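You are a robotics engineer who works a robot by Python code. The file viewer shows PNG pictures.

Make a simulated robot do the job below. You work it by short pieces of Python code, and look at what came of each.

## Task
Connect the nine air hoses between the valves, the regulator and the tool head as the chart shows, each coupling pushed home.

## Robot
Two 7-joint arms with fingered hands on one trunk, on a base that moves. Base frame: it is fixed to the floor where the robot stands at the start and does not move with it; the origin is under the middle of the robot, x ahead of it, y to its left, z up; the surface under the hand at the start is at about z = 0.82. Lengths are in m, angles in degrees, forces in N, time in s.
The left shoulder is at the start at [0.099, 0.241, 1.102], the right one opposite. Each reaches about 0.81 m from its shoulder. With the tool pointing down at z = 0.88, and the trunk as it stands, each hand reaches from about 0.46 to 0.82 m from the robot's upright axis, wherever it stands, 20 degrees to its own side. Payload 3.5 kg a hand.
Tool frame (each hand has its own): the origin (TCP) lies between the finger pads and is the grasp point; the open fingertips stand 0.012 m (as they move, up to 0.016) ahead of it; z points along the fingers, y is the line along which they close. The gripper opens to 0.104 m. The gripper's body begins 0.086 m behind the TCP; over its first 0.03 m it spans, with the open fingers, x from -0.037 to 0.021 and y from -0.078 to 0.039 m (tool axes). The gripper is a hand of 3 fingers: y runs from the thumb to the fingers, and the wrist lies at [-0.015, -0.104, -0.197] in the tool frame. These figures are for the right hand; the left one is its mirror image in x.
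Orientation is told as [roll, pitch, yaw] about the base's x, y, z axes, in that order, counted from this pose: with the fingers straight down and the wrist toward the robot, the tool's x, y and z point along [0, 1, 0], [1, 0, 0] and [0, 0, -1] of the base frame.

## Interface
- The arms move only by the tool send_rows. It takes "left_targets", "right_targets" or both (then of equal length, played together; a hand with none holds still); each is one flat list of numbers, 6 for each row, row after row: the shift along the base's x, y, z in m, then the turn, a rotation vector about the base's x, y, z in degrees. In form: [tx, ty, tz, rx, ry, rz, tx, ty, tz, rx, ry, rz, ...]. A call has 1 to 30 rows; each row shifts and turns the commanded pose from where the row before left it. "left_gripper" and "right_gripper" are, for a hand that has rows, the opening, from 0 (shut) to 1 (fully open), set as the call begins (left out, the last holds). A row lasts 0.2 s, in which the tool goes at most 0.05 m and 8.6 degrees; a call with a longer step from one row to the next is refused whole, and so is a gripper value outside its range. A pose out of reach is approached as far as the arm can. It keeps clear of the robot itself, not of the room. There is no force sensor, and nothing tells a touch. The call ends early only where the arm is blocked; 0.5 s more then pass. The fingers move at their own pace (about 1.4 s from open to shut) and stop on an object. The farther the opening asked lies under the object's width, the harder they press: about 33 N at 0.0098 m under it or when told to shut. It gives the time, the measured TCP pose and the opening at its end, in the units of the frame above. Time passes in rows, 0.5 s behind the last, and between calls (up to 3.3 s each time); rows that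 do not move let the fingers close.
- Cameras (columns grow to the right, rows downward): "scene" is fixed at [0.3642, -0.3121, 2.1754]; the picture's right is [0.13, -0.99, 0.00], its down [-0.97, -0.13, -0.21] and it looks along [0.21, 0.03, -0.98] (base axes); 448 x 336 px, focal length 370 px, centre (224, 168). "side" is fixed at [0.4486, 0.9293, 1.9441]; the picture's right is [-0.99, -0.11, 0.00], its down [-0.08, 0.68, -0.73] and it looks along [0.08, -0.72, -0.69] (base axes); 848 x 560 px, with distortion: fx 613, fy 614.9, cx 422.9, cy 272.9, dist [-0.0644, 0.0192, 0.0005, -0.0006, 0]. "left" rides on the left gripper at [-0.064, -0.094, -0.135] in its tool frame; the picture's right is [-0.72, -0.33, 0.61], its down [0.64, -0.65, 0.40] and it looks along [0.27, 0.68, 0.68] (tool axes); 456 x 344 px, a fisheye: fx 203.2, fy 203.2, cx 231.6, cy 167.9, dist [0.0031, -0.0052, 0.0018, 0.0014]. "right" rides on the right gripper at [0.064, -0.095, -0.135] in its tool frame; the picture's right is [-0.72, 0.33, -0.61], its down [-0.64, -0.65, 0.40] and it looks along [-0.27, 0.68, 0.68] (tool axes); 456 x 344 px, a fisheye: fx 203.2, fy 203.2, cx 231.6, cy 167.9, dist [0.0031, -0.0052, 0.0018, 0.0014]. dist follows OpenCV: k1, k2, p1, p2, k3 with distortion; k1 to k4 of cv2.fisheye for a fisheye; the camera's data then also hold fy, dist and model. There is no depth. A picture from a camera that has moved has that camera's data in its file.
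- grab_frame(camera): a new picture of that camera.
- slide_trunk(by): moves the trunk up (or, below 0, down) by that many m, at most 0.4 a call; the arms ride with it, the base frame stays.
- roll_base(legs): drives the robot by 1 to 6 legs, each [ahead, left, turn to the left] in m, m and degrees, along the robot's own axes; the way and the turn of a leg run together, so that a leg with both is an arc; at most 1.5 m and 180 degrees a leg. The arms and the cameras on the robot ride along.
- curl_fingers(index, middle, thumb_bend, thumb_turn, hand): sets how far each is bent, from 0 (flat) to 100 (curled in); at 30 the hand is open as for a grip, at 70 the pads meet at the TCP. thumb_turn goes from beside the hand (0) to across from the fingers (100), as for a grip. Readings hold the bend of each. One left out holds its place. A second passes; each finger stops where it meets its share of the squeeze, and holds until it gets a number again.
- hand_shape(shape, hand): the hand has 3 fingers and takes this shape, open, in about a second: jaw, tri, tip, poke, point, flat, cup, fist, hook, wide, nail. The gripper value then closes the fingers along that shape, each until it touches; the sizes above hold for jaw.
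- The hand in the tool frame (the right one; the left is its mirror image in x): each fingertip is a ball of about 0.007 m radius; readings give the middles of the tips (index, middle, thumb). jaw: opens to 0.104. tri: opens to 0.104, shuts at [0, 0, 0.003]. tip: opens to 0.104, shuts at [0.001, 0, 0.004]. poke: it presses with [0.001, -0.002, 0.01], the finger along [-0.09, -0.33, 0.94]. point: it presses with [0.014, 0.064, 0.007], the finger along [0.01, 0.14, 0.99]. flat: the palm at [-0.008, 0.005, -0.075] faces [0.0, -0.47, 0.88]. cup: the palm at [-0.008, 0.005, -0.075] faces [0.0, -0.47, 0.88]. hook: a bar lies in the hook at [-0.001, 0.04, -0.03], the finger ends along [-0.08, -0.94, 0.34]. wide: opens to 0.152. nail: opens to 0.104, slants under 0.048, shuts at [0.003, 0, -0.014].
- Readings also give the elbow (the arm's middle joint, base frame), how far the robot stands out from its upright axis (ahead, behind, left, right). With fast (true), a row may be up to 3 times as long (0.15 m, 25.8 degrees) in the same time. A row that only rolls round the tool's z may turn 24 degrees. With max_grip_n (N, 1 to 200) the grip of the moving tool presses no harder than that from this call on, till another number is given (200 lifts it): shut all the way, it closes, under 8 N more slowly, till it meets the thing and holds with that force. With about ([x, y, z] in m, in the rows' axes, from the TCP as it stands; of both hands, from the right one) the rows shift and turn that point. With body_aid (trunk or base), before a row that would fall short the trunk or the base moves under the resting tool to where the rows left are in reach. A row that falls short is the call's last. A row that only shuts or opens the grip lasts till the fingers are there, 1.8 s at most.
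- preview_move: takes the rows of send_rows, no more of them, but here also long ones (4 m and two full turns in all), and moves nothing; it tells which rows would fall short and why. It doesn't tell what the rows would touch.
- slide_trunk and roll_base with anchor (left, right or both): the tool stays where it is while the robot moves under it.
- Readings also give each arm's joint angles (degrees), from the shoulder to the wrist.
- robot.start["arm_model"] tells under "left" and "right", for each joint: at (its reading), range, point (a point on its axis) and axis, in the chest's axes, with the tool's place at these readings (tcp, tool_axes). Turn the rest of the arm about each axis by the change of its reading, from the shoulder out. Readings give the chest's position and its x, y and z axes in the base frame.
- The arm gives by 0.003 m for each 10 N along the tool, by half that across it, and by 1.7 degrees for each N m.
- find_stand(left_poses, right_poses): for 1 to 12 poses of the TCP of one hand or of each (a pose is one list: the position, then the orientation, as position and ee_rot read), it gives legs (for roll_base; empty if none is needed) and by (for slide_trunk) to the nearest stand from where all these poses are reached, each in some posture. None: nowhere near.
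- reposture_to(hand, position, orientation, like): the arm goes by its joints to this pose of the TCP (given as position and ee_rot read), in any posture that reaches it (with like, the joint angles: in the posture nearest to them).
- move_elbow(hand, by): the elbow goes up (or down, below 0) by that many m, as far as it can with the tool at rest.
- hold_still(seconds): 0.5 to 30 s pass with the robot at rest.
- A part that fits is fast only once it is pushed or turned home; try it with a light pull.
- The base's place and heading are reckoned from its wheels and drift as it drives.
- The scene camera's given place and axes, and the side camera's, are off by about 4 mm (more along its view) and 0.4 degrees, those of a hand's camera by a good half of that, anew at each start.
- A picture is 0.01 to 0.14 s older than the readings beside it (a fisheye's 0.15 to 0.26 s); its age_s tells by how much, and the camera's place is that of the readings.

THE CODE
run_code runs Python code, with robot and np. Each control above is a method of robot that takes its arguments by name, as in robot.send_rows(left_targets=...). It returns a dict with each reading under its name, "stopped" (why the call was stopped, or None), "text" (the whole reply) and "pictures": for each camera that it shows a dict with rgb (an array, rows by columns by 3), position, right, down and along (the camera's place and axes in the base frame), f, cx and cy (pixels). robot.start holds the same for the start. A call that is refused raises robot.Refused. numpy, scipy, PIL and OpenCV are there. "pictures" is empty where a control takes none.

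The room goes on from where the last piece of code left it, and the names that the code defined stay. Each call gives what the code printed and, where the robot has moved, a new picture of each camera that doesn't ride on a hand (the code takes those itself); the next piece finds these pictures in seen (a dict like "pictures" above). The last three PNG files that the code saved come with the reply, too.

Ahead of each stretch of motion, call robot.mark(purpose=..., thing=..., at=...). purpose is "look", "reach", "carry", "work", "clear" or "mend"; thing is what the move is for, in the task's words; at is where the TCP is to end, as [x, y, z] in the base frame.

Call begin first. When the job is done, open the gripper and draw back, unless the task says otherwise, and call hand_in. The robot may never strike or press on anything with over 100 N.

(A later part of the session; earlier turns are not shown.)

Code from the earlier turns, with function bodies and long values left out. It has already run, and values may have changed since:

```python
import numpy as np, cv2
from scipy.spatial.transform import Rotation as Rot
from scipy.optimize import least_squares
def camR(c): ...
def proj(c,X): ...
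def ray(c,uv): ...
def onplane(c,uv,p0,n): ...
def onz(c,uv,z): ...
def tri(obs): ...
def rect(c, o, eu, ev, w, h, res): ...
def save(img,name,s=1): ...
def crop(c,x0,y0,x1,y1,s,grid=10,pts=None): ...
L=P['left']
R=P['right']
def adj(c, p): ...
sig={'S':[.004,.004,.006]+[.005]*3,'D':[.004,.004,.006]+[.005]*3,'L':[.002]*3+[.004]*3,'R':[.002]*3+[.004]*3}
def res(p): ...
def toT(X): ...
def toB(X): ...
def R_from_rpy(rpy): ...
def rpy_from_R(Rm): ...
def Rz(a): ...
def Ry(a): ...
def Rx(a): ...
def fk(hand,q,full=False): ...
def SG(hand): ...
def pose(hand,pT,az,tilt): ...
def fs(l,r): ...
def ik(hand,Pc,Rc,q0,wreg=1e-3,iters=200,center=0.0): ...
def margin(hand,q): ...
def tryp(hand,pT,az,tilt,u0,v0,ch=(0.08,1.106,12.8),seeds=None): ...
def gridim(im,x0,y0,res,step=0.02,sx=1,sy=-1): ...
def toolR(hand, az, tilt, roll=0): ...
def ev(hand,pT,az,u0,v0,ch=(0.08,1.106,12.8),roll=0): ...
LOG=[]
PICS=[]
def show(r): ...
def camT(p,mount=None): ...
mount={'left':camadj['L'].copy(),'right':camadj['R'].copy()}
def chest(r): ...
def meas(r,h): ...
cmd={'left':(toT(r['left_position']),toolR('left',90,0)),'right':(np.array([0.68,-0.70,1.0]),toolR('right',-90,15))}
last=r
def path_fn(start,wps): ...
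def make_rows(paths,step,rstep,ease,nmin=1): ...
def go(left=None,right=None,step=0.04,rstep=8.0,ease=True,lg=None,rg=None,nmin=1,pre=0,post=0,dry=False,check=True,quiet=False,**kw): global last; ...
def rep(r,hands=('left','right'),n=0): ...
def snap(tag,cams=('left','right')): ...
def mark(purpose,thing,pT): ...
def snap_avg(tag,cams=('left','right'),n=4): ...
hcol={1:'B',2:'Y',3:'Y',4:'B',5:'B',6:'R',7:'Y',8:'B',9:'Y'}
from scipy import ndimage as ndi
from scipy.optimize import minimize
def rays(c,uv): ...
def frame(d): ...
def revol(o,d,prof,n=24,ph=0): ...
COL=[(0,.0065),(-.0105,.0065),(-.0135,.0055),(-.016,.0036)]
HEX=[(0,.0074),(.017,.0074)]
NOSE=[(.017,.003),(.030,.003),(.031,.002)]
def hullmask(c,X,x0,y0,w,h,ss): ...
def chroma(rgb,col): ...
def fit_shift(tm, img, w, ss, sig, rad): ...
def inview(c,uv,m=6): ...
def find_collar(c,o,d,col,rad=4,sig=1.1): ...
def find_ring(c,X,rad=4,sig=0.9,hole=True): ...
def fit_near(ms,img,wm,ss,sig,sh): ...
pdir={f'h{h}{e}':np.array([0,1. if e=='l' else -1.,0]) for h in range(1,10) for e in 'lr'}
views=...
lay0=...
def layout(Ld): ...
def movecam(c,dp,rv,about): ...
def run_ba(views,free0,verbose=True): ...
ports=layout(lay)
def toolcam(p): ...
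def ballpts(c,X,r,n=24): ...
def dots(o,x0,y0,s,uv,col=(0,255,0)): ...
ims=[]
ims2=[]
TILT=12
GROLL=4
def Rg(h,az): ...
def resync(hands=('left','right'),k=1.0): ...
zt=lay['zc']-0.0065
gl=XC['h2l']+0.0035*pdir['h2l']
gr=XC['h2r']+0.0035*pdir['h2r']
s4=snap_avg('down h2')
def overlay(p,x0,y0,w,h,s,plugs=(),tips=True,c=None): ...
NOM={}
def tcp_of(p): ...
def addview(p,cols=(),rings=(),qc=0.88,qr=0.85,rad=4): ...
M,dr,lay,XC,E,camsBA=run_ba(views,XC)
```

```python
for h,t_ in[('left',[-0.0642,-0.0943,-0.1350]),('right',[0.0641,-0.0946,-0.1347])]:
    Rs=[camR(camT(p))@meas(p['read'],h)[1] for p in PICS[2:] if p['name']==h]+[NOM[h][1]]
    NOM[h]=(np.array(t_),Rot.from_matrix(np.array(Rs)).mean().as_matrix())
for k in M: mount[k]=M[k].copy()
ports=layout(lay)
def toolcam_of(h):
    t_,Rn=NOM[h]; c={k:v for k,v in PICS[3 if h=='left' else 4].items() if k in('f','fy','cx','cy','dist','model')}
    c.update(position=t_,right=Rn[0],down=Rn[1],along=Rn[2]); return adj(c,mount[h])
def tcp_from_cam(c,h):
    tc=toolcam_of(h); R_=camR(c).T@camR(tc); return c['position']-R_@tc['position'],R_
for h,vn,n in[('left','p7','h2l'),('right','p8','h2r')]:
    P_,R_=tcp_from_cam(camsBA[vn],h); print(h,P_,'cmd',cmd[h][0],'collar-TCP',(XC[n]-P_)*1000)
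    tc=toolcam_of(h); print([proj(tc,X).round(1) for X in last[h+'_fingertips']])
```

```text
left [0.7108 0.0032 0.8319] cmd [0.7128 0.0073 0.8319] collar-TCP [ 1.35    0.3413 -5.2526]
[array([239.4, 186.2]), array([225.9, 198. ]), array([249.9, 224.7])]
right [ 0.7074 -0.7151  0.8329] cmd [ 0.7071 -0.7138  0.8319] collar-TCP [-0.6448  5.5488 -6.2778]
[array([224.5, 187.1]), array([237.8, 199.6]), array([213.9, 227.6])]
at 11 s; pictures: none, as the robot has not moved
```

```python
tipsT={'left':np.array([[-0.0065,0.0205,0.0045],[0.0116,0.0195,0.0042],[0,-0.0207,0.003]]),'right':np.array([[0.0065,0.0205,0.0045],[-0.0116,0.0195,0.0042],[0,-0.0207,0.003]])}
tipsO={'left':np.array([[235.8,186.8],[222.5,196.9],[247.8,224.2]]),'right':np.array([[225,189],[237.5,199.5],[212.3,229.7]])}
def nomcam(h):
    t_,Rn=NOM[h]; c={k:v for k,v in PICS[3 if h=='left' else 4].items() if k in('f','fy','cx','cy','dist','model')}
    c.update(position=t_,right=Rn[0],down=Rn[1],along=Rn[2]); return c
EXTRA=[]
def run_ba(views,free0,verbose=True):
    vns=list(views); lk=list(lay0); fn=list(free0); hv=[v for v in vns if views[v]['mount'] in('left','right')]; mk=['S','D','left','right']
    def unpack(p):
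        i=0; M={k:p[6*j:6*j+6] for j,k in enumerate(mk)}; i=24
        dr=p[i:i+3]; i+=3; Ld=dict(zip(lk,p[i:i+len(lk)])); i+=len(lk)
        X=dict(zip(fn,p[i:i+3*len(fn)].reshape(-1,3))); i+=3*len(fn)
        E=dict(zip(hv,p[i:].reshape(-1,6))); return M,dr,Ld,X,E
    def cam(vn,M,dr,E):
        v=views[vn]; c=adj(v['c'],M[v['mount']])
        if vn in E: c=movecam(c,E[vn][:3],E[vn][3:],c['position'])
        if v['epoch']==0: c=movecam(c,np.array([dr[0],dr[1],0]),np.array([0,0,dr[2]]),np.array([0.135,-0.17,0]))
        return c
    cache={}
    def res(p):
        M,dr,Ld,X,E=unpack(p); A={**X,**layout(Ld)}; r=[]
        for vn in vns:
            ob=views[vn]['obs']; ns=[n for n in ob if n in A]
            if not ns: continue
            XX=np.array([A[n] for n in ns]); key=(M[views[vn]['mount']].tobytes(),dr.tobytes(),E[vn].tobytes() if vn in E else 0,XX.tobytes())
            if cache.get(vn,(None,))[0]!=key:
                c=cam(vn,M,dr,E); w=np.array([1/0.2 if ob[n][1]>0.88 else 1/0.35 for n in ns])[:,None]
                cache[vn]=(key,((proj(c,XX)-np.array([ob[n][0] for n in ns]))*w).ravel())
            r.append(cache[vn][1])
        r.append(np.array([(X[n][2]-Ld['zc'])/0.0003 for n in fn if n[0]=='h']))
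        r+= [M['S']/sig['S'],M['D']/sig['D'],M['left']/sig['L'],M['right']/sig['R'],dr/[0.006,0.006,0.006]]
        r+= [e/([0.0007]*3+[0.0018]*3) for e in E.values()]
        for h in('left','right'): r.append(((proj(adj(nomcam(h),M[h]),tipsT[h])-tipsO[h])/0.8).ravel())
        for f in EXTRA: r.append(np.atleast_1d(f(M,Ld,X)))
        r.append((p[27:27+len(lk)]-np.array(list(lay0.values())))/0.02); r.append(np.concatenate([(X[n]-free0[n])/0.03 for n in fn]))
        return np.concatenate(r)
    p0=np.r_[np.concatenate([mount[k] for k in mk]),np.zeros(3),list(lay0.values()),np.concatenate([free0[n] for n in fn]),np.zeros(6*len(hv))]
    sol=least_squares(res,p0,loss='soft_l1',f_scale=2,x_scale=0.001,max_nfev=20)
    M,dr,Ld,X,E=unpack(sol.x); sd=np.sqrt(np.diag(np.linalg.inv(sol.jac.T@sol.jac))); Ms,drs,Ls,Xs,Es=unpack(sd)
    if verbose:
        print('rms',np.sqrt(np.mean(sol.fun**2)))
        for k in mk[2:]: print(k,M[k]*1000,'+-',np.round(Ms[k]*1000,1))
        print('drift',dr*1000); print({k:(round(float(v),4),round(float(Ls[k])*1000,1)) for k,v in Ld.items()})
        for vn in hv: print(vn,np.round(E[vn]*1000,1),end='; ')
        print()
    return M,dr,Ld,X,E,{vn:cam(vn,M,dr,E) for vn in vns}
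def ba(verbose=True):
    global M,dr,lay,XC,E,camsBA,ports
    M,dr,lay,XC,E,camsBA=run_ba(views,XC,verbose)
    for k in M: mount[k]=M[k].copy()
    ports=layout(lay)
ba()
for h,vn,n in[('left','p7','h2l'),('right','p8','h2r')]:
    P_,R_=tcp_from_cam(camsBA[vn],h); print(h,P_,'cmd',cmd[h][0],'collar-TCP',(XC[n]-P_)*1000)
    print((proj(toolcam_of(h),tipsT[h])-tipsO[h]).round(1).tolist())
```

```text
rms 0.45619398523894694
left [ 1.4349  0.7906 -3.7636 -5.0538  0.0207  2.1123] +- [0.6 0.6 1.  1.9 1.7 1.4]
right [ 0.1879 -0.207   2.9879  1.5499  0.5751  0.8496] +- [0.6 0.6 1.  1.7 1.8 1.5]
drift [ 0.7161 -2.0457 -3.6113]
{'uf': (0.8109, 0.9), 'slope': (0.0057, 1.8), 'v1': (0.0781, 0.9), 'pitch': (0.0449, 0.1), 'zA': (0.9118, 1.0), 'zB': (0.8578, 1.0), 'vP': (0.1284, 1.1), 'vAIR': (0.2816, 1.1), 'vc1': (-0.2077, 0.7), 'dio': (0.0898, 0.4), 'vc3': (-0.3773, 0.7), 'zU': (0.9341, 1.0), 'zL': (0.8563, 1.1), 'zc': (0.825, 1.1)}
L0 [ 0.2  0.3 -0.3  1.2  0.2  0.3]; R0 [-0.2 -0.3  0.   0.2  0.4 -0.7]; p0 [ 0.1  0.5  0.2 -0.8 -0.4  0.7]; p1 [-0.8  0.   0.   0.3  1.6  0.3]; p2 [ 1.1 -0.2 -0.1 -0.9 -2.9  0.8]; p5 [ 0.   0.2  1.2  0.9 -0.2 -0.3]; p6 [0.1 0.4 0.3 0.3 0.  0.5]; p7 [ 0.1 -0.8  0.1  0.3  0.  -0.3]; p8 [-0.5 -0.2 -1.3  0.5  1.1 -0.8]; 
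left [0.711  0.0034 0.8323] cmd [0.7128 0.0073 0.8319] collar-TCP [ 0.9083 -0.5766 -7.2324]
[[1.4, -0.9], [1.3, 1.0], [-0.4, 0.6]]
right [ 0.7071 -0.7151  0.8325] cmd [ 0.7071 -0.7138  0.8319] collar-TCP [ 1.6126  4.7541 -7.419 ]
[[-0.9, -0.9], [0.5, 1.0], [1.1, -0.9]]
at 11 s; pictures: none, as the robot has not moved
```

```python
r=go([(cmd['left'][0]+[0.0007,0.0029,-0.0027],cmd['left'][1])],[(cmd['right'][0]+[0.0012,0.0012,-0.0027],cmd['right'][1])])
s5=snap_avg('settled h2',n=2)
def grip(lg=None,rg=None,n=1,**kw):
    global last
    a={}
    if lg is not None: a.update(left_targets=[0.0]*6*n,left_gripper=lg)
    if rg is not None: a.update(right_targets=[0.0]*6*n,right_gripper=rg)
    last=robot.send_rows(**a,**kw); LOG.append((dict(cmd),{k:v for k,v in last.items() if k!='pictures'}))
    hs=[h for h,g in(('left',lg),('right',rg)) if g is not None]; rep(last,hs)
    for h in hs: print('   tips',last[h+'_fingertips'])
    return last
r=grip(0,0)
s6=snap_avg('closed h2')
def ov2(s,plugs=((),()),tips=True): return np.hstack([overlay(s['left'],195,165,80,75,10,plugs[0],tips),overlay(s['right'],185,165,80,75,10,plugs[1],tips)])
save(np.vstack([ov2(s5,tips=False),ov2(s6,tips=False)]),'a.png')
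```

```text
t=11.6 n=1 left pos [0.7115 0.0059 0.8341] err_mm [-2.  -4.2  4.9] rot_err [0.2 0.3 0. ] gap 0.0257 bend [60.0, 60.0, 60.0, 100.0] q [103, 37, -106, 110, 41, -78, 80]
t=11.6 n=1 right pos [ 0.7074 -0.7134  0.8341] err_mm [-0.8 -0.8  4.9] rot_err [ 0.1 -0.  -0.4] gap 0.0259 bend [60.0, 60.0, 60.0, 100.0] q [59, 77, -52, 88, 60, -47, 15]
t=13.1 n=0 left pos [0.7121 0.0062 0.834 ] err_mm [-1.4 -4.   4.8] rot_err [0.3 0.2 0. ] gap 0.0081 bend [68.0, 68.0, 66.0, 100.0] q [103, 37, -106, 110, 41, -78, 80]
t=13.1 n=0 right pos [ 0.7085 -0.7134  0.8326] err_mm [ 0.2 -0.9  3.4] rot_err [ 0.1 -0.2 -0.2] gap 0.0033 bend [69.0, 69.0, 68.0, 100.0] q [59, 77, -52, 88, 59, -46, 15]
   tips [[-0.0059, 0.0095, 0.0041], [0.0112, 0.0098, 0.0036], [0.0014, -0.0143, 0.0028]]
   tips [[0.0056, 0.0084, 0.0041], [-0.0117, 0.0084, 0.004], [-0.0014, -0.0149, 0.0042]]
at 13 s; pictures: scene, side, a.png
```

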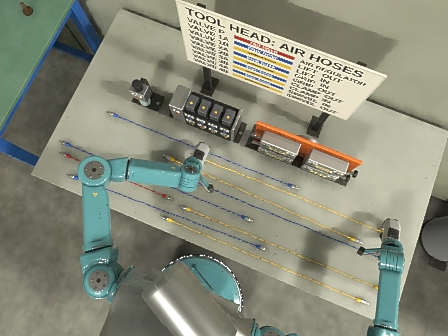

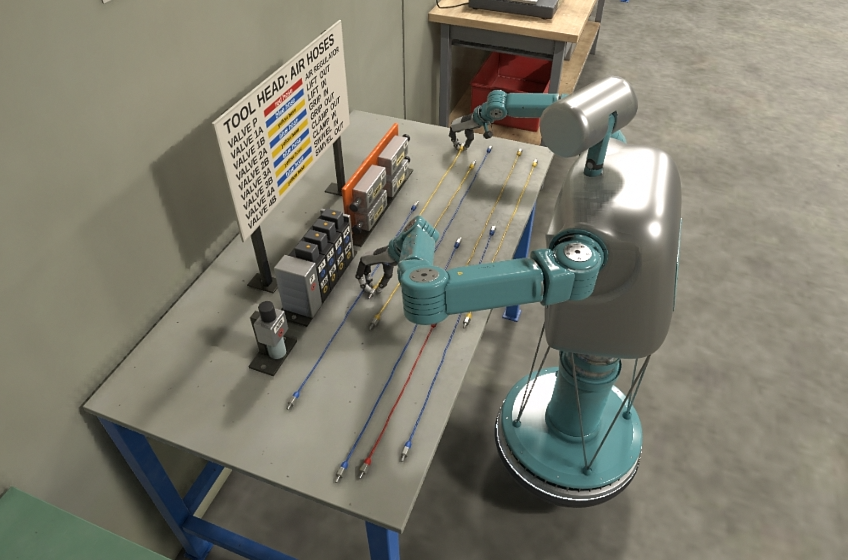

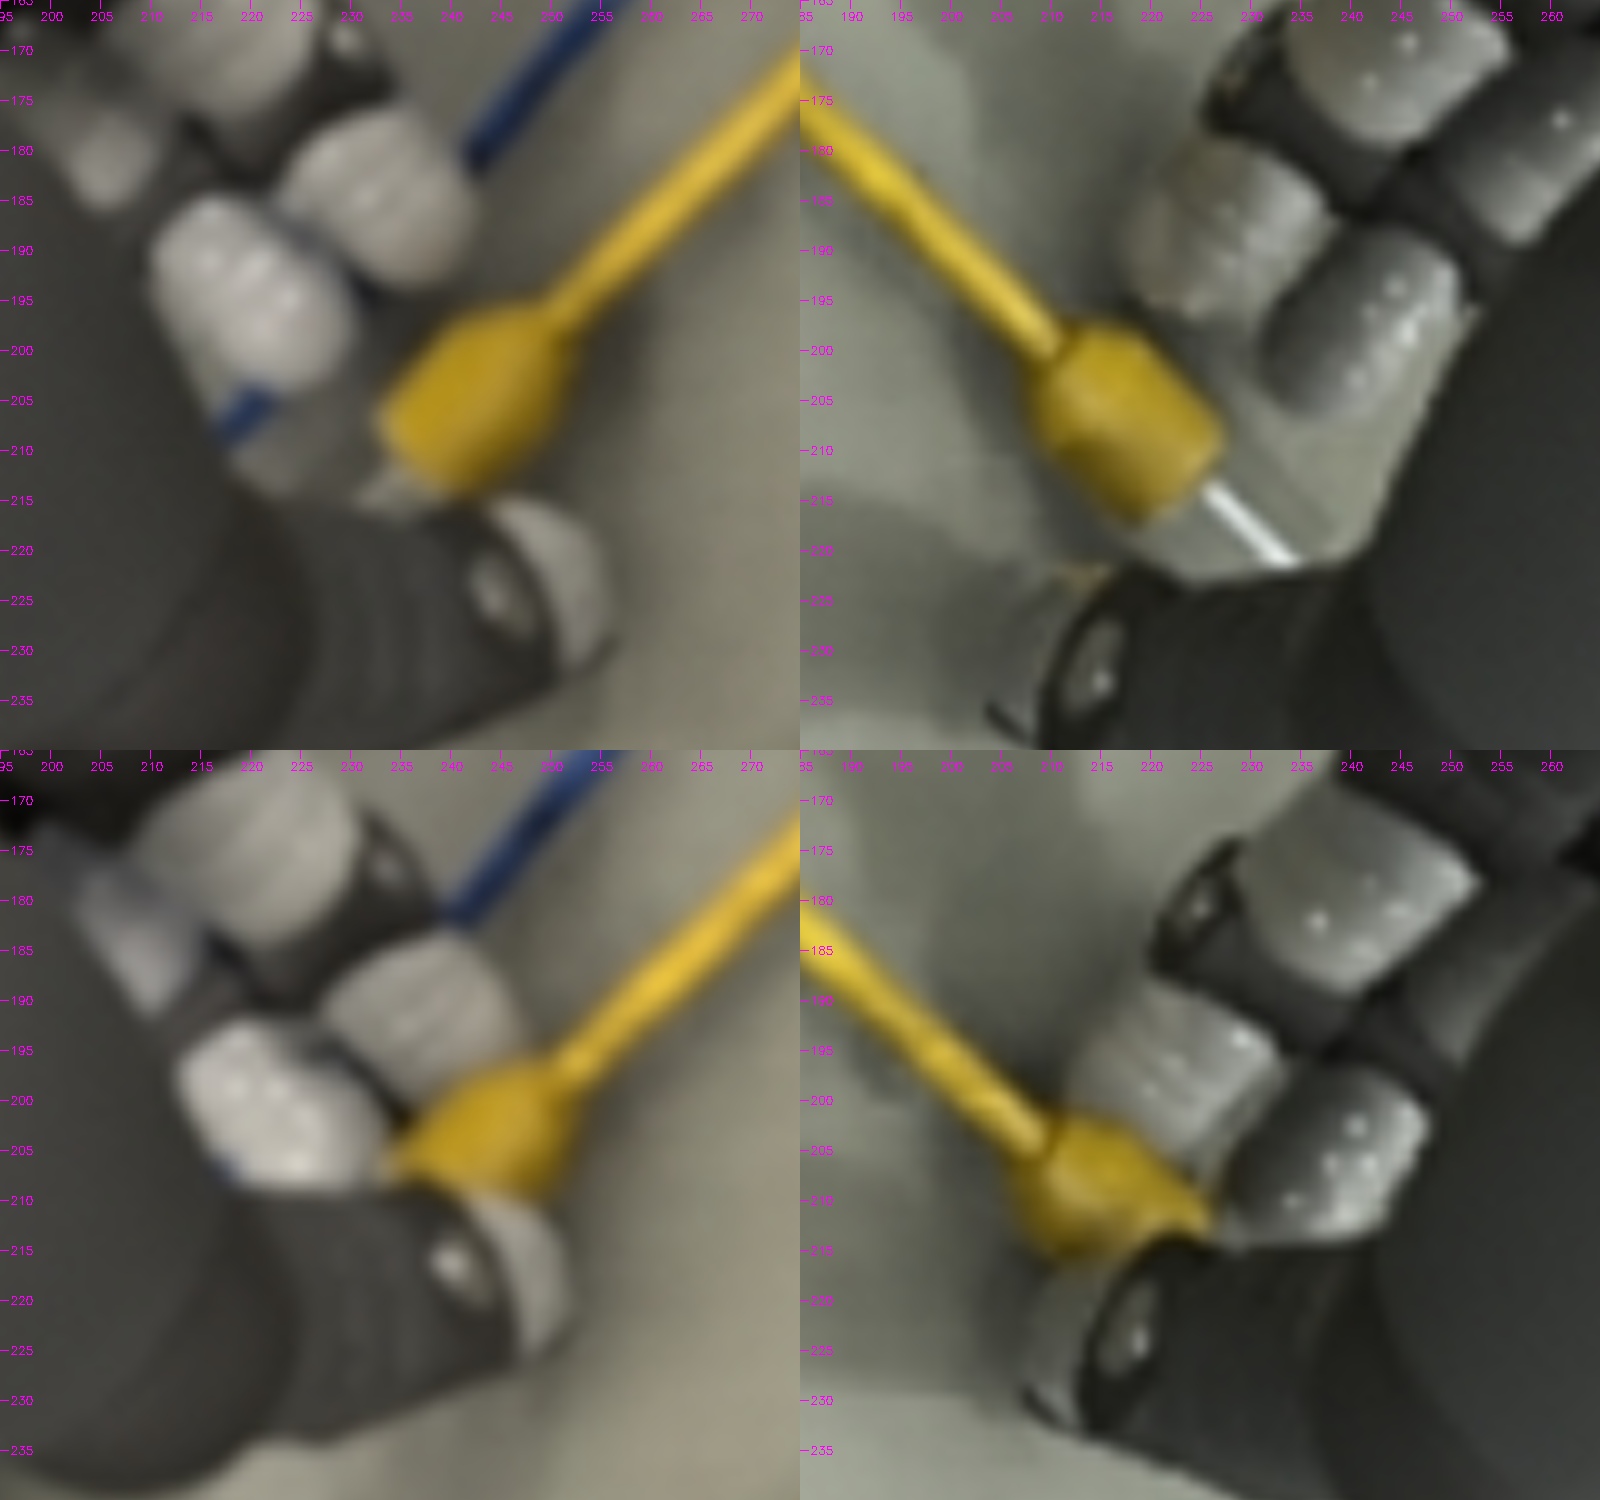

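```python
mark('carry','yellow hose to VALVE 1B and LIFT IN',[0.79,0.078,0.863])
r=go([(cmd['left'][0]+[0,0,0.032],cmd['left'][1])],[(cmd['right'][0]+[0,0.012,0.032],cmd['right'][1])],step=0.012)
print(r['left_fingertips'],r['right_fingertips'])
s7=snap_avg('lift h2')
save(np.vstack([ov2(s6,tips=False),ov2(s7,tips=False)]),'a.png')
save(np.hstack([s7['left']['rgb'],s7['right']['rgb']]),'b.png',2)
sd=snap_avg('lift h2',('side',))['side']
save(np.hstack([crop(sd,345,250,415,320,10),crop(sd,430,100,500,170,10)]),'c.png')
```

```text
t=14.2 n=3 left pos [0.7139 0.009  0.8637] err_mm [ 0.4 -1.2  2.5] rot_err [0.3 0.2 0. ] gap 0.0 bend [70.0, 71.0, 70.0, 100.0] q [106, 39, -104, 112, 45, -80, 78]
t=14.2 n=3 right pos [ 0.7089 -0.7025  0.8609] err_mm [ 0.6 -1.9 -0.3] rot_err [ 0.2 -0.  -0.1] gap 0.0002 bend [70.0, 71.0, 70.0, 100.0] q [61, 77, -50, 92, 60, -52, 16]
[[-0.0061, 0.0046, 0.0041], [0.0111, 0.0053, 0.0036], [0.0003, -0.0071, 0.0027]] [[0.0058, 0.0051, 0.0047], [-0.0107, 0.0039, 0.0045], [0.0002, -0.008, 0.0041]]
at 14 s; pictures: scene, side, a.png, b.png, c.png
```

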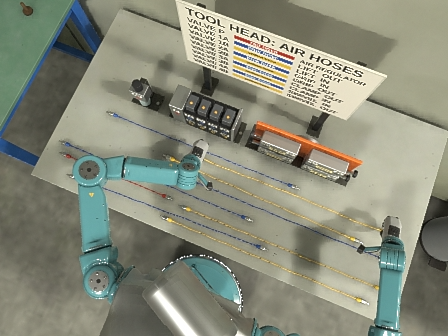

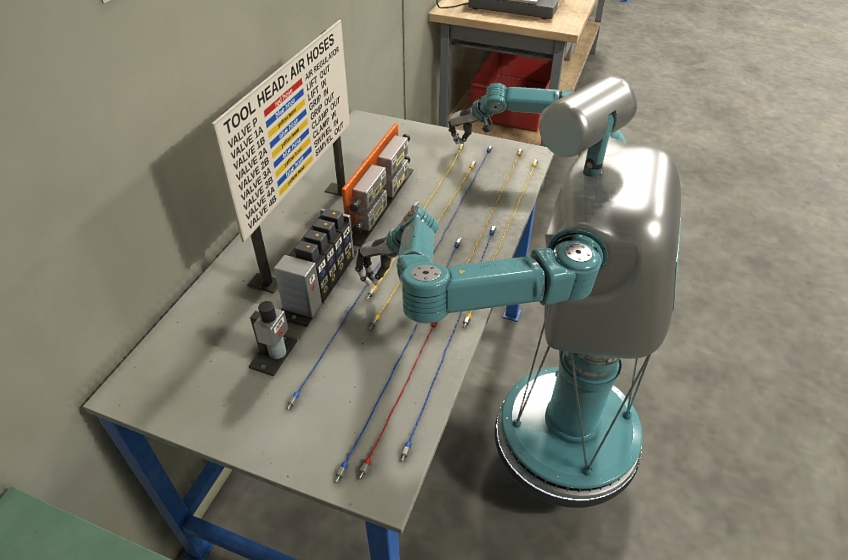

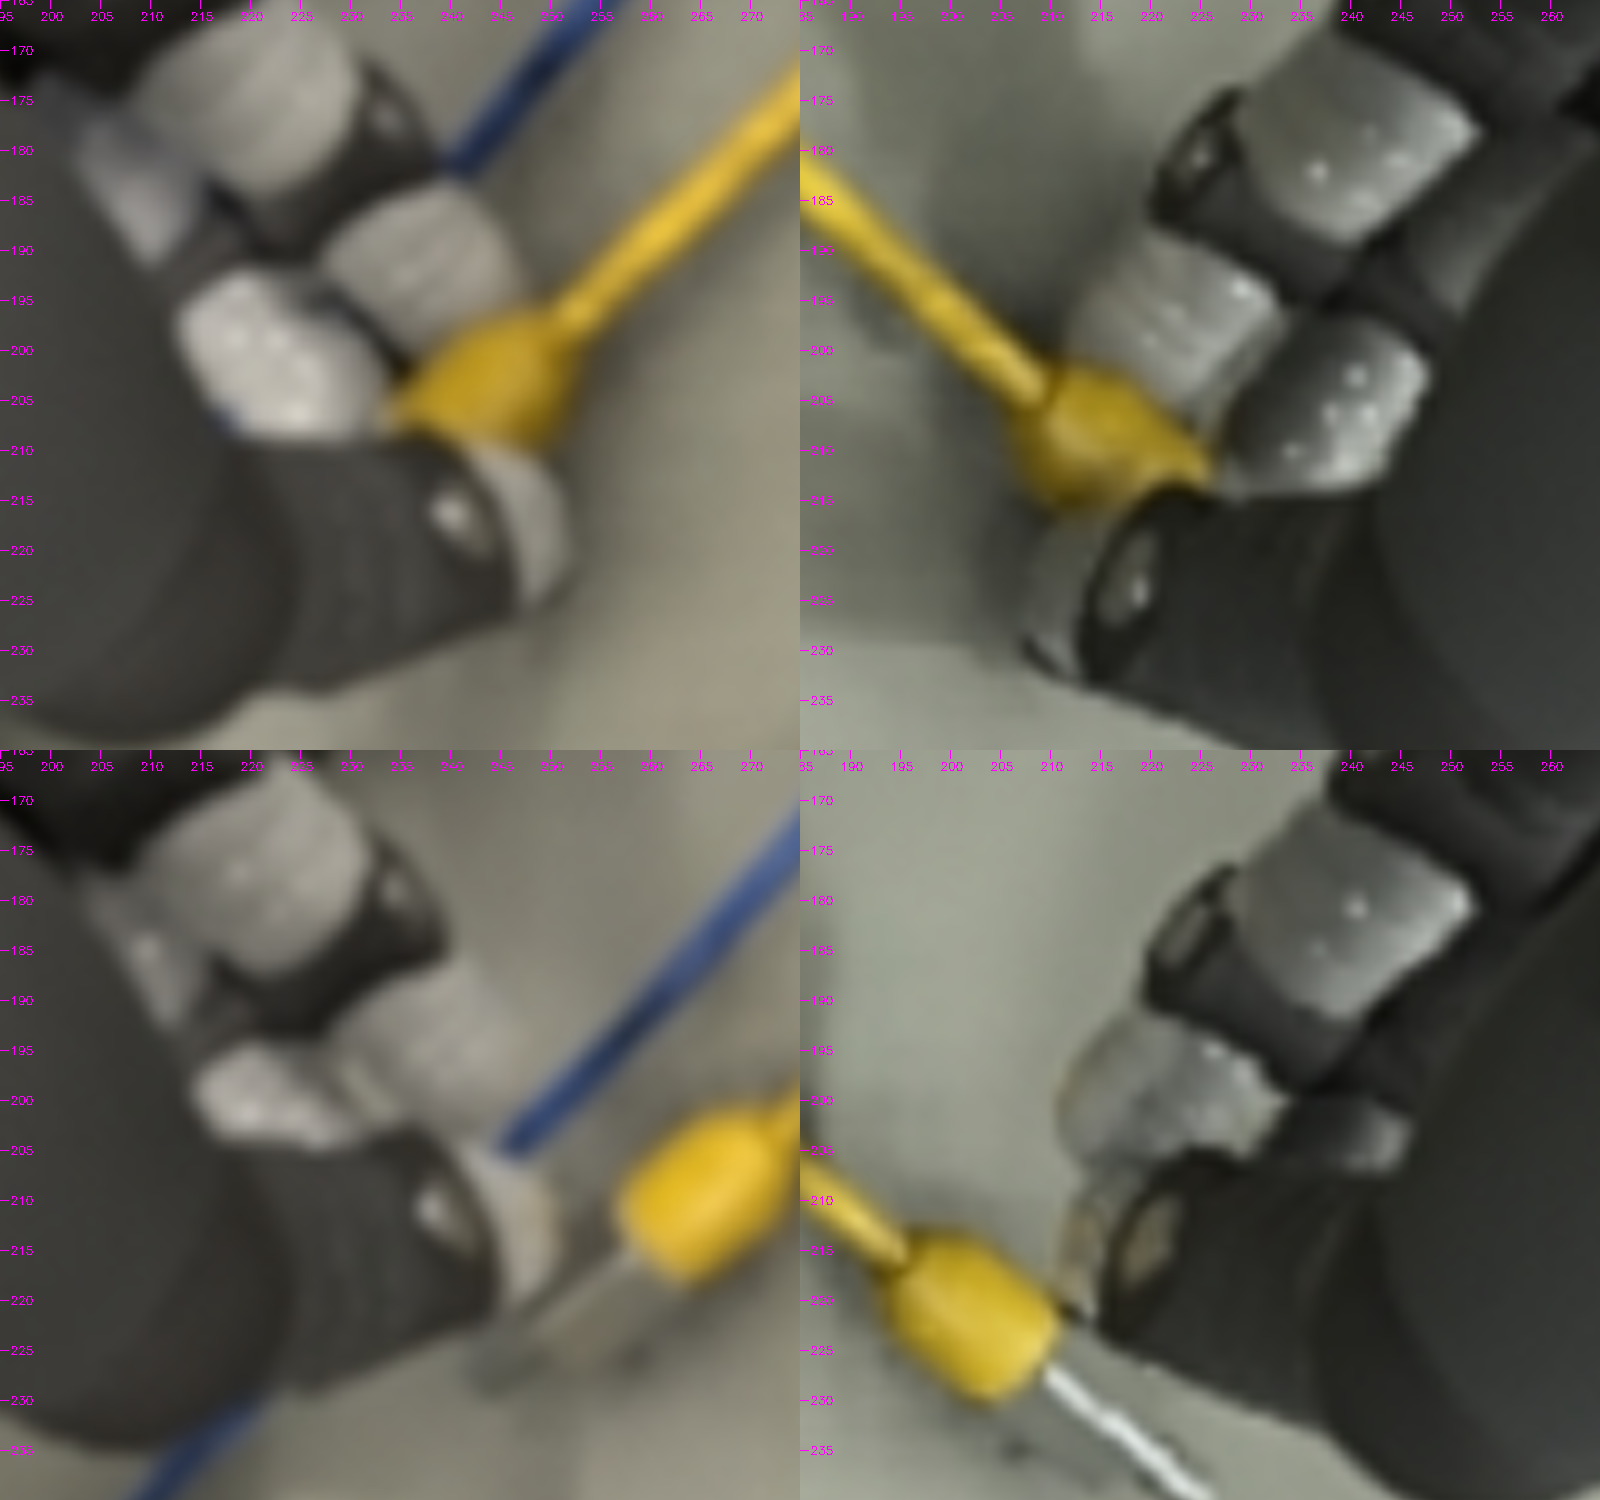

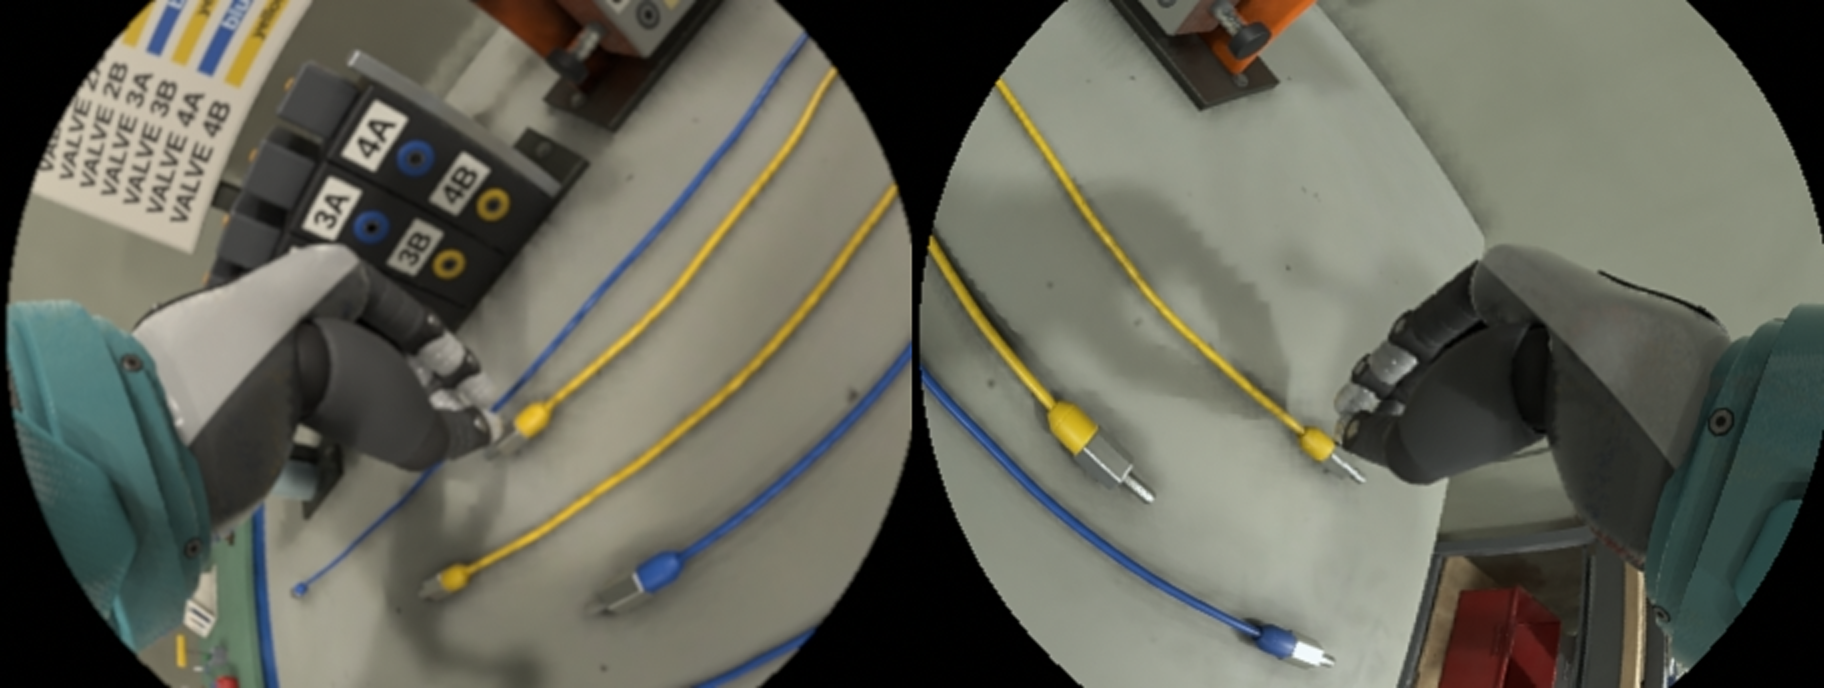

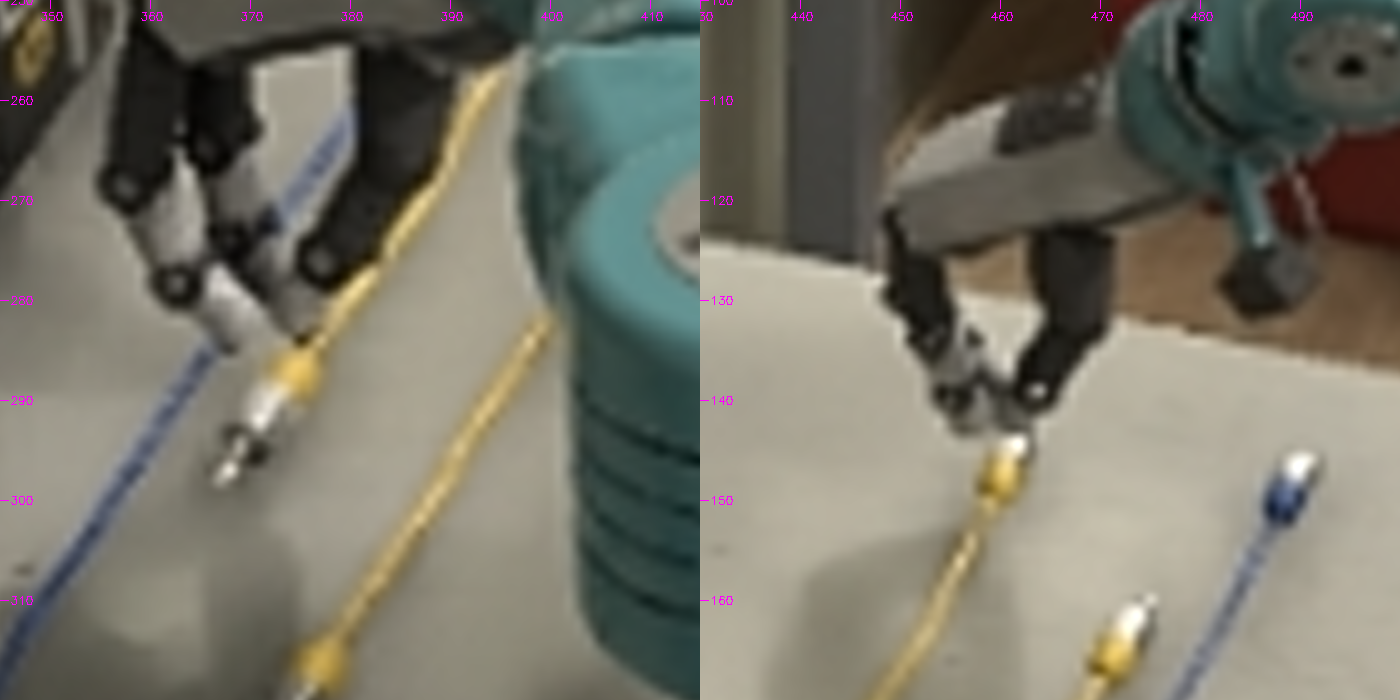

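```python
mark('mend','yellow hose couplings, grip anew with the nail pinch',[0.712,0.007,0.82])
for h in('left','right'):
    last=robot.hand_shape(shape='nail',hand=h); print(last[h+'_fingertips'],last[h+'_bend'],last[h+'_finger_gap'])
s8=snap_avg('nail open',n=2)
r=grip(0.25,0.25)
s9=snap_avg('nail 0.25')
save(np.hstack([crop(s9['left'],150,110,300,270,5.3),crop(s9['right'],163,110,313,270,5.3)]),'a.png')
sd=snap_avg('nail',('side',))['side']
save(np.hstack([crop(sd,345,240,415,310,10),crop(sd,430,100,500,170,10)]),'c.png')
save(np.hstack([s8['left']['rgb'],s8['right']['rgb']]),'b.png',2)
```

```text
[[-0.0012, 0.0521, 0.0037], [0.0098, -0.0045, -0.0453], [0.0003, -0.0546, 0.0031]] [33.0, 92.0, 32.0, 100.0] 0.096
[[0.0023, 0.0534, 0.0038], [-0.0094, -0.0054, -0.0439], [-0.0008, -0.0518, 0.0038]] [33.0, 91.0, 35.0, 98.0] 0.0939
t=18.4 n=0 left pos [0.714  0.0091 0.8635] err_mm [ 0.5 -1.   2.3] rot_err [0.3 0.2 0. ] gap 0.0257 bend [71.0, 93.0, 50.0, 100.0] q [106, 39, -104, 112, 45, -80, 78]
t=18.4 n=0 right pos [ 0.7088 -0.7025  0.8604] err_mm [ 0.5 -1.9 -0.8] rot_err [ 0.2 -0.  -0.1] gap 0.0251 bend [72.0, 93.0, 50.0, 100.0] q [61, 77, -50, 92, 60, -52, 16]
   tips [[-0.0012, 0.0201, -0.0135], [0.0088, -0.0042, -0.0466], [-0.0026, -0.0195, -0.0149]]
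   tips [[0.0017, 0.0183, -0.0135], [-0.0092, -0.0046, -0.0464], [0.0021, -0.0211, -0.015]]
at 18 s; pictures: scene, side, a.png, c.png, b.png
```

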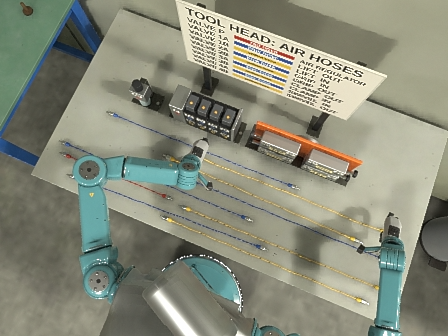

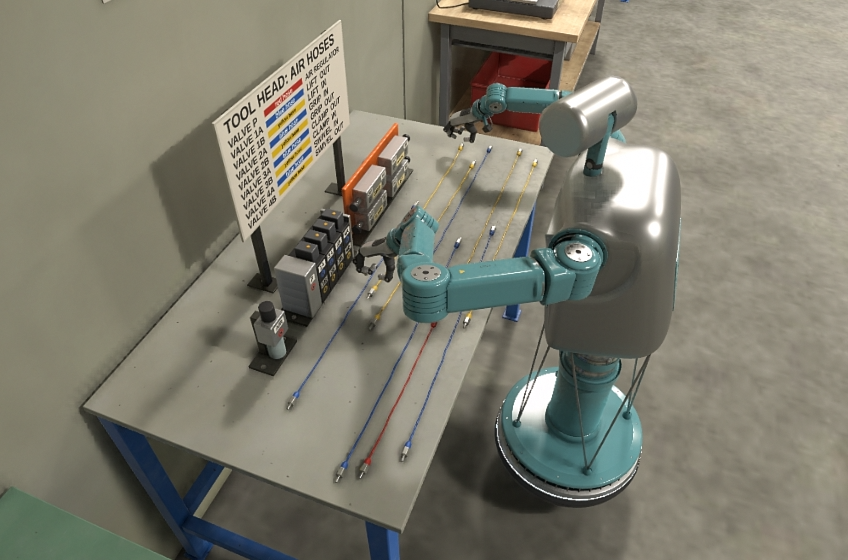

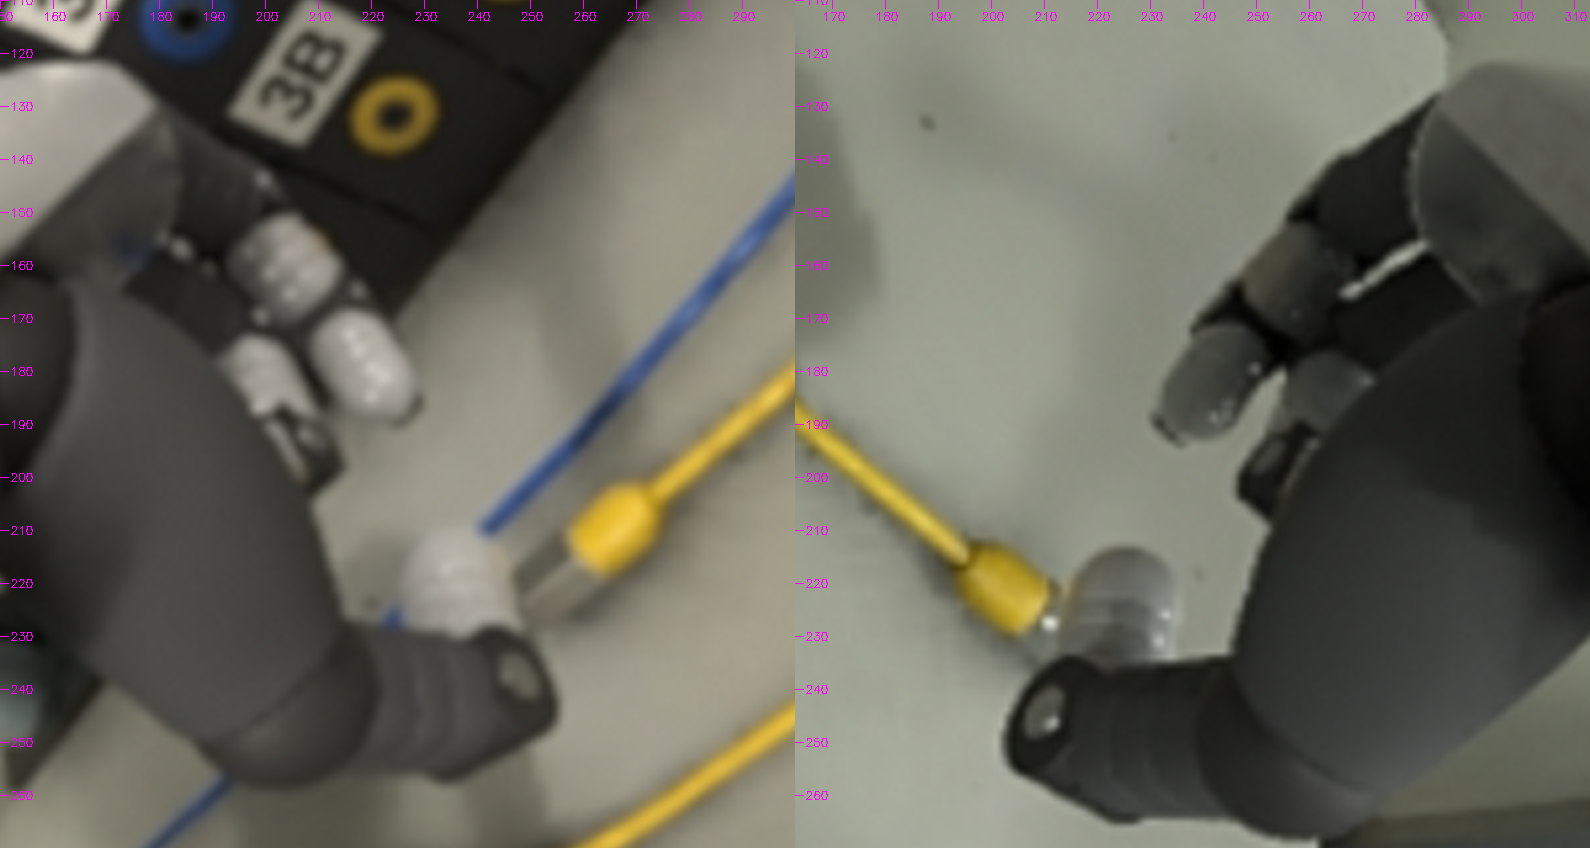

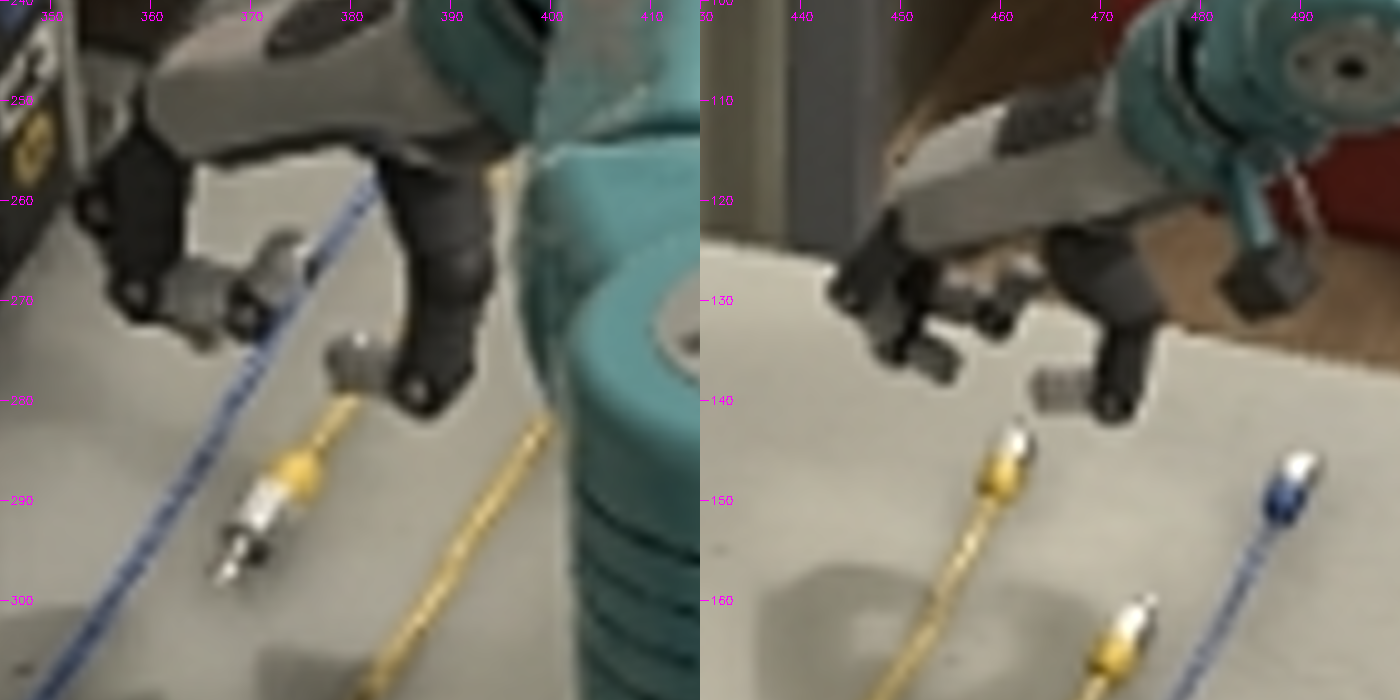

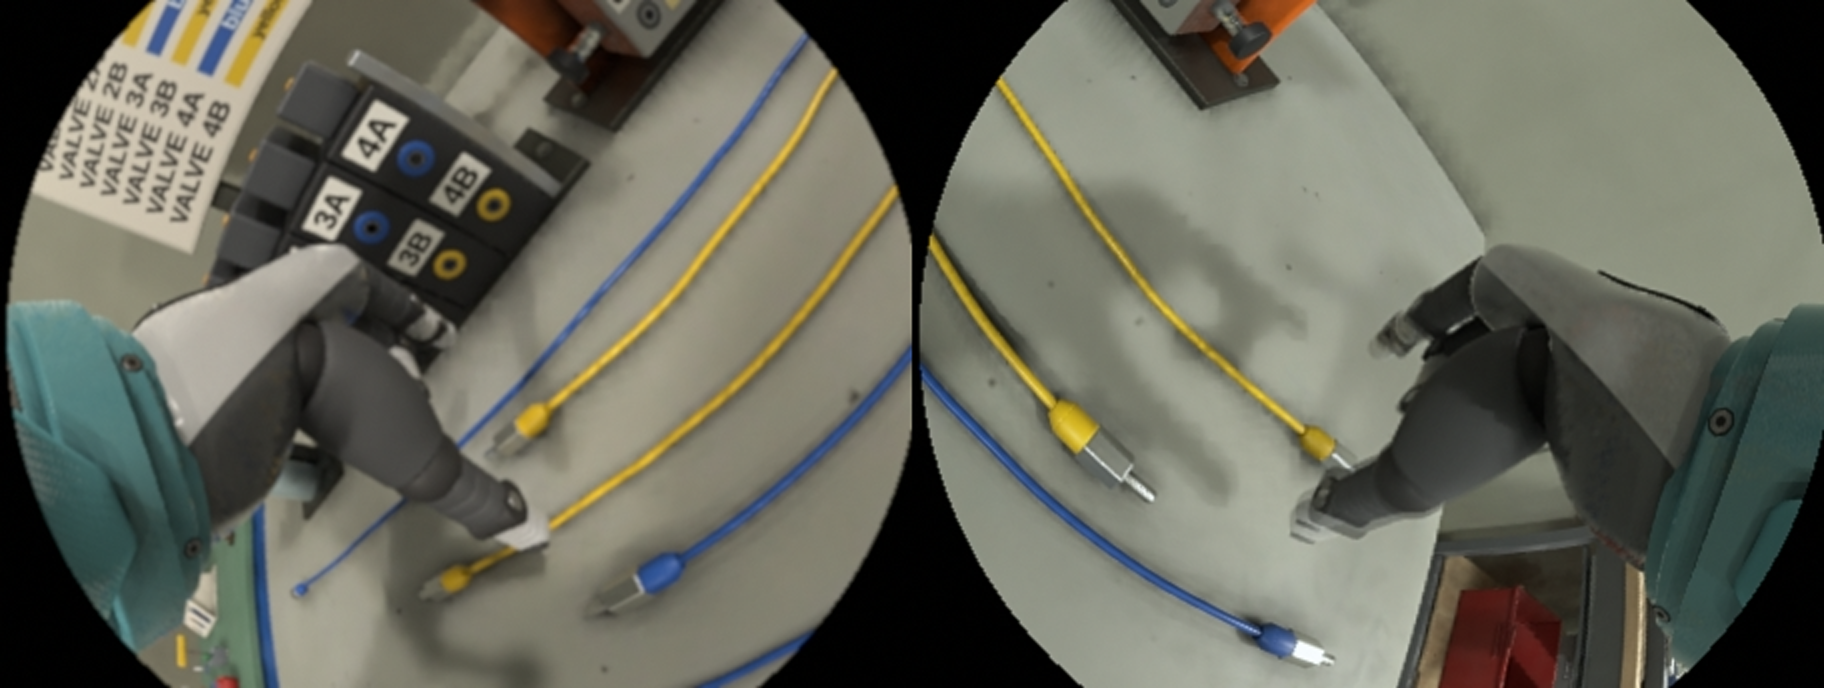

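```python
def dirof(az,pitch=0): a=np.radians(az); b=np.radians(pitch); return np.array([np.cos(a)*np.cos(b),np.sin(a)*np.cos(b),np.sin(b)])
def fit_plug(c,o,az,col,z=None,hl=0.03,sig=1.1,mask=None):
    # o: first guess of the collar's middle; returns middle, azimuth, quality
    o=np.array(o,float); z=o[2] if z is None else z; o[2]=z
    f=find_collar(c,o+0.007*dirof(az),dirof(az),col,rad=7)
    if f: o=onz(c,f[0],z)
    uv=proj(c,revol(o+0.007*dirof(az),dirof(az),[(0.003,0.011),(-hl+0.002,0.011)])); H,W=c['rgb'].shape[:2]
    x0,y0=np.maximum(np.floor(uv.min(0)).astype(int)-2,0); x1,y1=np.minimum(np.ceil(uv.max(0)).astype(int)+2,[W,H]); w,h=x1-x0,y1-y0; ss=5
    wm=hullmask(c,revol(o+0.007*dirof(az),dirof(az),[(0.003,0.011),(-hl+0.002,0.011)]),x0,y0,w,h,1)>0
    img=chroma(c['rgb'][y0:y1,x0:x1],col); Y=img[wm]
    def cost(p):
        d=dirof(az+p[2]*4); j=o+np.array([p[0],p[1],0])*0.001+0.007*d
        mc=hullmask(c,revol(j,d,COL),x0,y0,w,h,ss); mh=hullmask(c,revol(j,d,[(-.016,.002),(-.08,.002)]),x0,y0,w,h,ss)
        if (c['position']-j)@d>0: mc=mc*(1-hullmask(c,revol(j,d,HEX,6),x0,y0,w,h,ss))
        A=[ndi.gaussian_filter(cv2.resize(m,(w,h),interpolation=cv2.INTER_AREA),sig)[wm] for m in(mc,mh*(1-mc))]
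        A=np.stack(A+[np.ones(len(Y))],1); k=np.linalg.lstsq(A,Y,rcond=None)[0]; return ((A@k-Y)**2).sum()/((Y-Y.mean())**2).sum()
    s=minimize(cost,[0,0,0],method='Nelder-Mead',options=dict(xatol=0.03,fatol=1e-5,initial_simplex=np.vstack([np.zeros(3),np.eye(3)])))
    return o+np.array([s.x[0],s.x[1],0])*0.001,az+s.x[2]*4,1-s.fun
def plugview(c,o,az,res=0.00014):
    d,e1,e2=frame(dirof(az)); org=o-0.045*d+0.022*e1
    im=rect(c,org,d,-e1,0.10,0.044,res)
    for prof in(COL,HEX,NOSE):
        X=revol(o+0.007*d,d,prof); Q=np.array([onz(c,u,o[2]) for u in proj(c,X)])-org
        hl=cv2.convexHull(np.round(np.stack([Q@d,Q@-e1],1)/res).astype(np.int32)); cv2.polylines(im,[hl],True,(255,0,0),1)
    return im
addview(s7['left'],['h3l','h4l','h1l'],['3A','4A','3B','4B','CLAMP OUT']); addview(s7['right'],['h3r','h4r'],rad=6)
ba()
ims=[]
for h,n,az in[('left','h2l',90),('right','h2r',-90)]:
    c=camsBA[f"p{s7[h]['id']}"]; o,a,q=fit_plug(c,XC[n],az,'Y'); print(h,o,a,q,(o-XC[n])*1000,'tcp',tcp_from_cam(c,h)[0],'cmd',cmd[h][0])
    ims.append(plugview(c,o,a)); globals()['pl_'+h]=(o,a)
save(np.hstack(ims),'a.png')
```

```text
13 {'h3l': ([-0.5, -0.8], np.float64(0.97)), 'h4l': ([-1.5, -1.2], np.float64(0.97)), 'h1l': ([0.0, -0.5], np.float64(0.89)), '3B': ([-0.5, 0.1], np.float64(0.96)), '4B': ([-0.5, 0.2], np.float64(0.95)), 'CLAMP OUT': ([-1.0, 0.5], np.float64(0.94))}
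14 {'h3r': ([-0.0, 2.2], np.float64(0.97)), 'h4r': ([0.6, 1.6], np.float64(0.94))}
rms 0.45914457732038433
left [ 1.473   0.7993 -4.1559 -4.5968 -0.0857  2.5126] +- [0.6 0.6 1.  1.8 1.7 1.4]
right [ 0.1697 -0.3196  2.815   1.2123  0.7008  1.2765] +- [0.6 0.5 1.  1.7 1.8 1.5]
drift [ 0.8144 -1.835  -3.8267]
{'uf': (0.811, 0.9), 'slope': (0.0065, 1.7), 'v1': (0.0781, 0.8), 'pitch': (0.0449, 0.1), 'zA': (0.9119, 0.9), 'zB': (0.8579, 0.9), 'vP': (0.1284, 1.0), 'vAIR': (0.2816, 1.1), 'vc1': (-0.2078, 0.6), 'dio': (0.0899, 0.4), 'vc3': (-0.3774, 0.7), 'zU': (0.9343, 1.0), 'zL': (0.8565, 1.0), 'zc': (0.8252, 1.0)}
L0 [ 0.3  0.4 -0.4  1.3  0.2  0.5]; R0 [-0.3 -0.4  0.1  0.1  0.4 -0.7]; p0 [ 0.1  0.6  0.1 -0.7 -0.4  0.6]; p1 [-0.9 -0.   0.1  0.2  1.7  0.2]; p2 [ 0.9 -0.3 -0.1 -1.1 -2.6  0.7]; p5 [ 0.3  0.4  1.1  0.9 -0.4 -0.3]; p6 [-0.2  0.3  0.3  0.   0.3  0.5]; p7 [ 0.5 -0.6  0.   0.4 -0.  -0.3]; p8 [-0.8 -0.4 -1.3  0.3  1.3 -0.8]; p13 [-1.  -0.5  0.2 -0.1  0.3 -0.1]; p14 [ 0.8  0.6 -0.2  0.8 -0.7  0.1]; 
left [0.7126 0.0044 0.8252] 84.68454155924577 0.9762173638064693 [0.5967 1.6277 0.    ] tcp [0.712  0.0082 0.8613] cmd [0.7135 0.0102 0.8612]
right [ 0.7074 -0.7089  0.8252] -85.40844552657991 0.9608011885853092 [-0.997   1.6059  0.    ] tcp [ 0.7098 -0.702   0.8596] cmd [ 0.7083 -0.7006  0.8612]
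at 18 s; pictures: a.png
```

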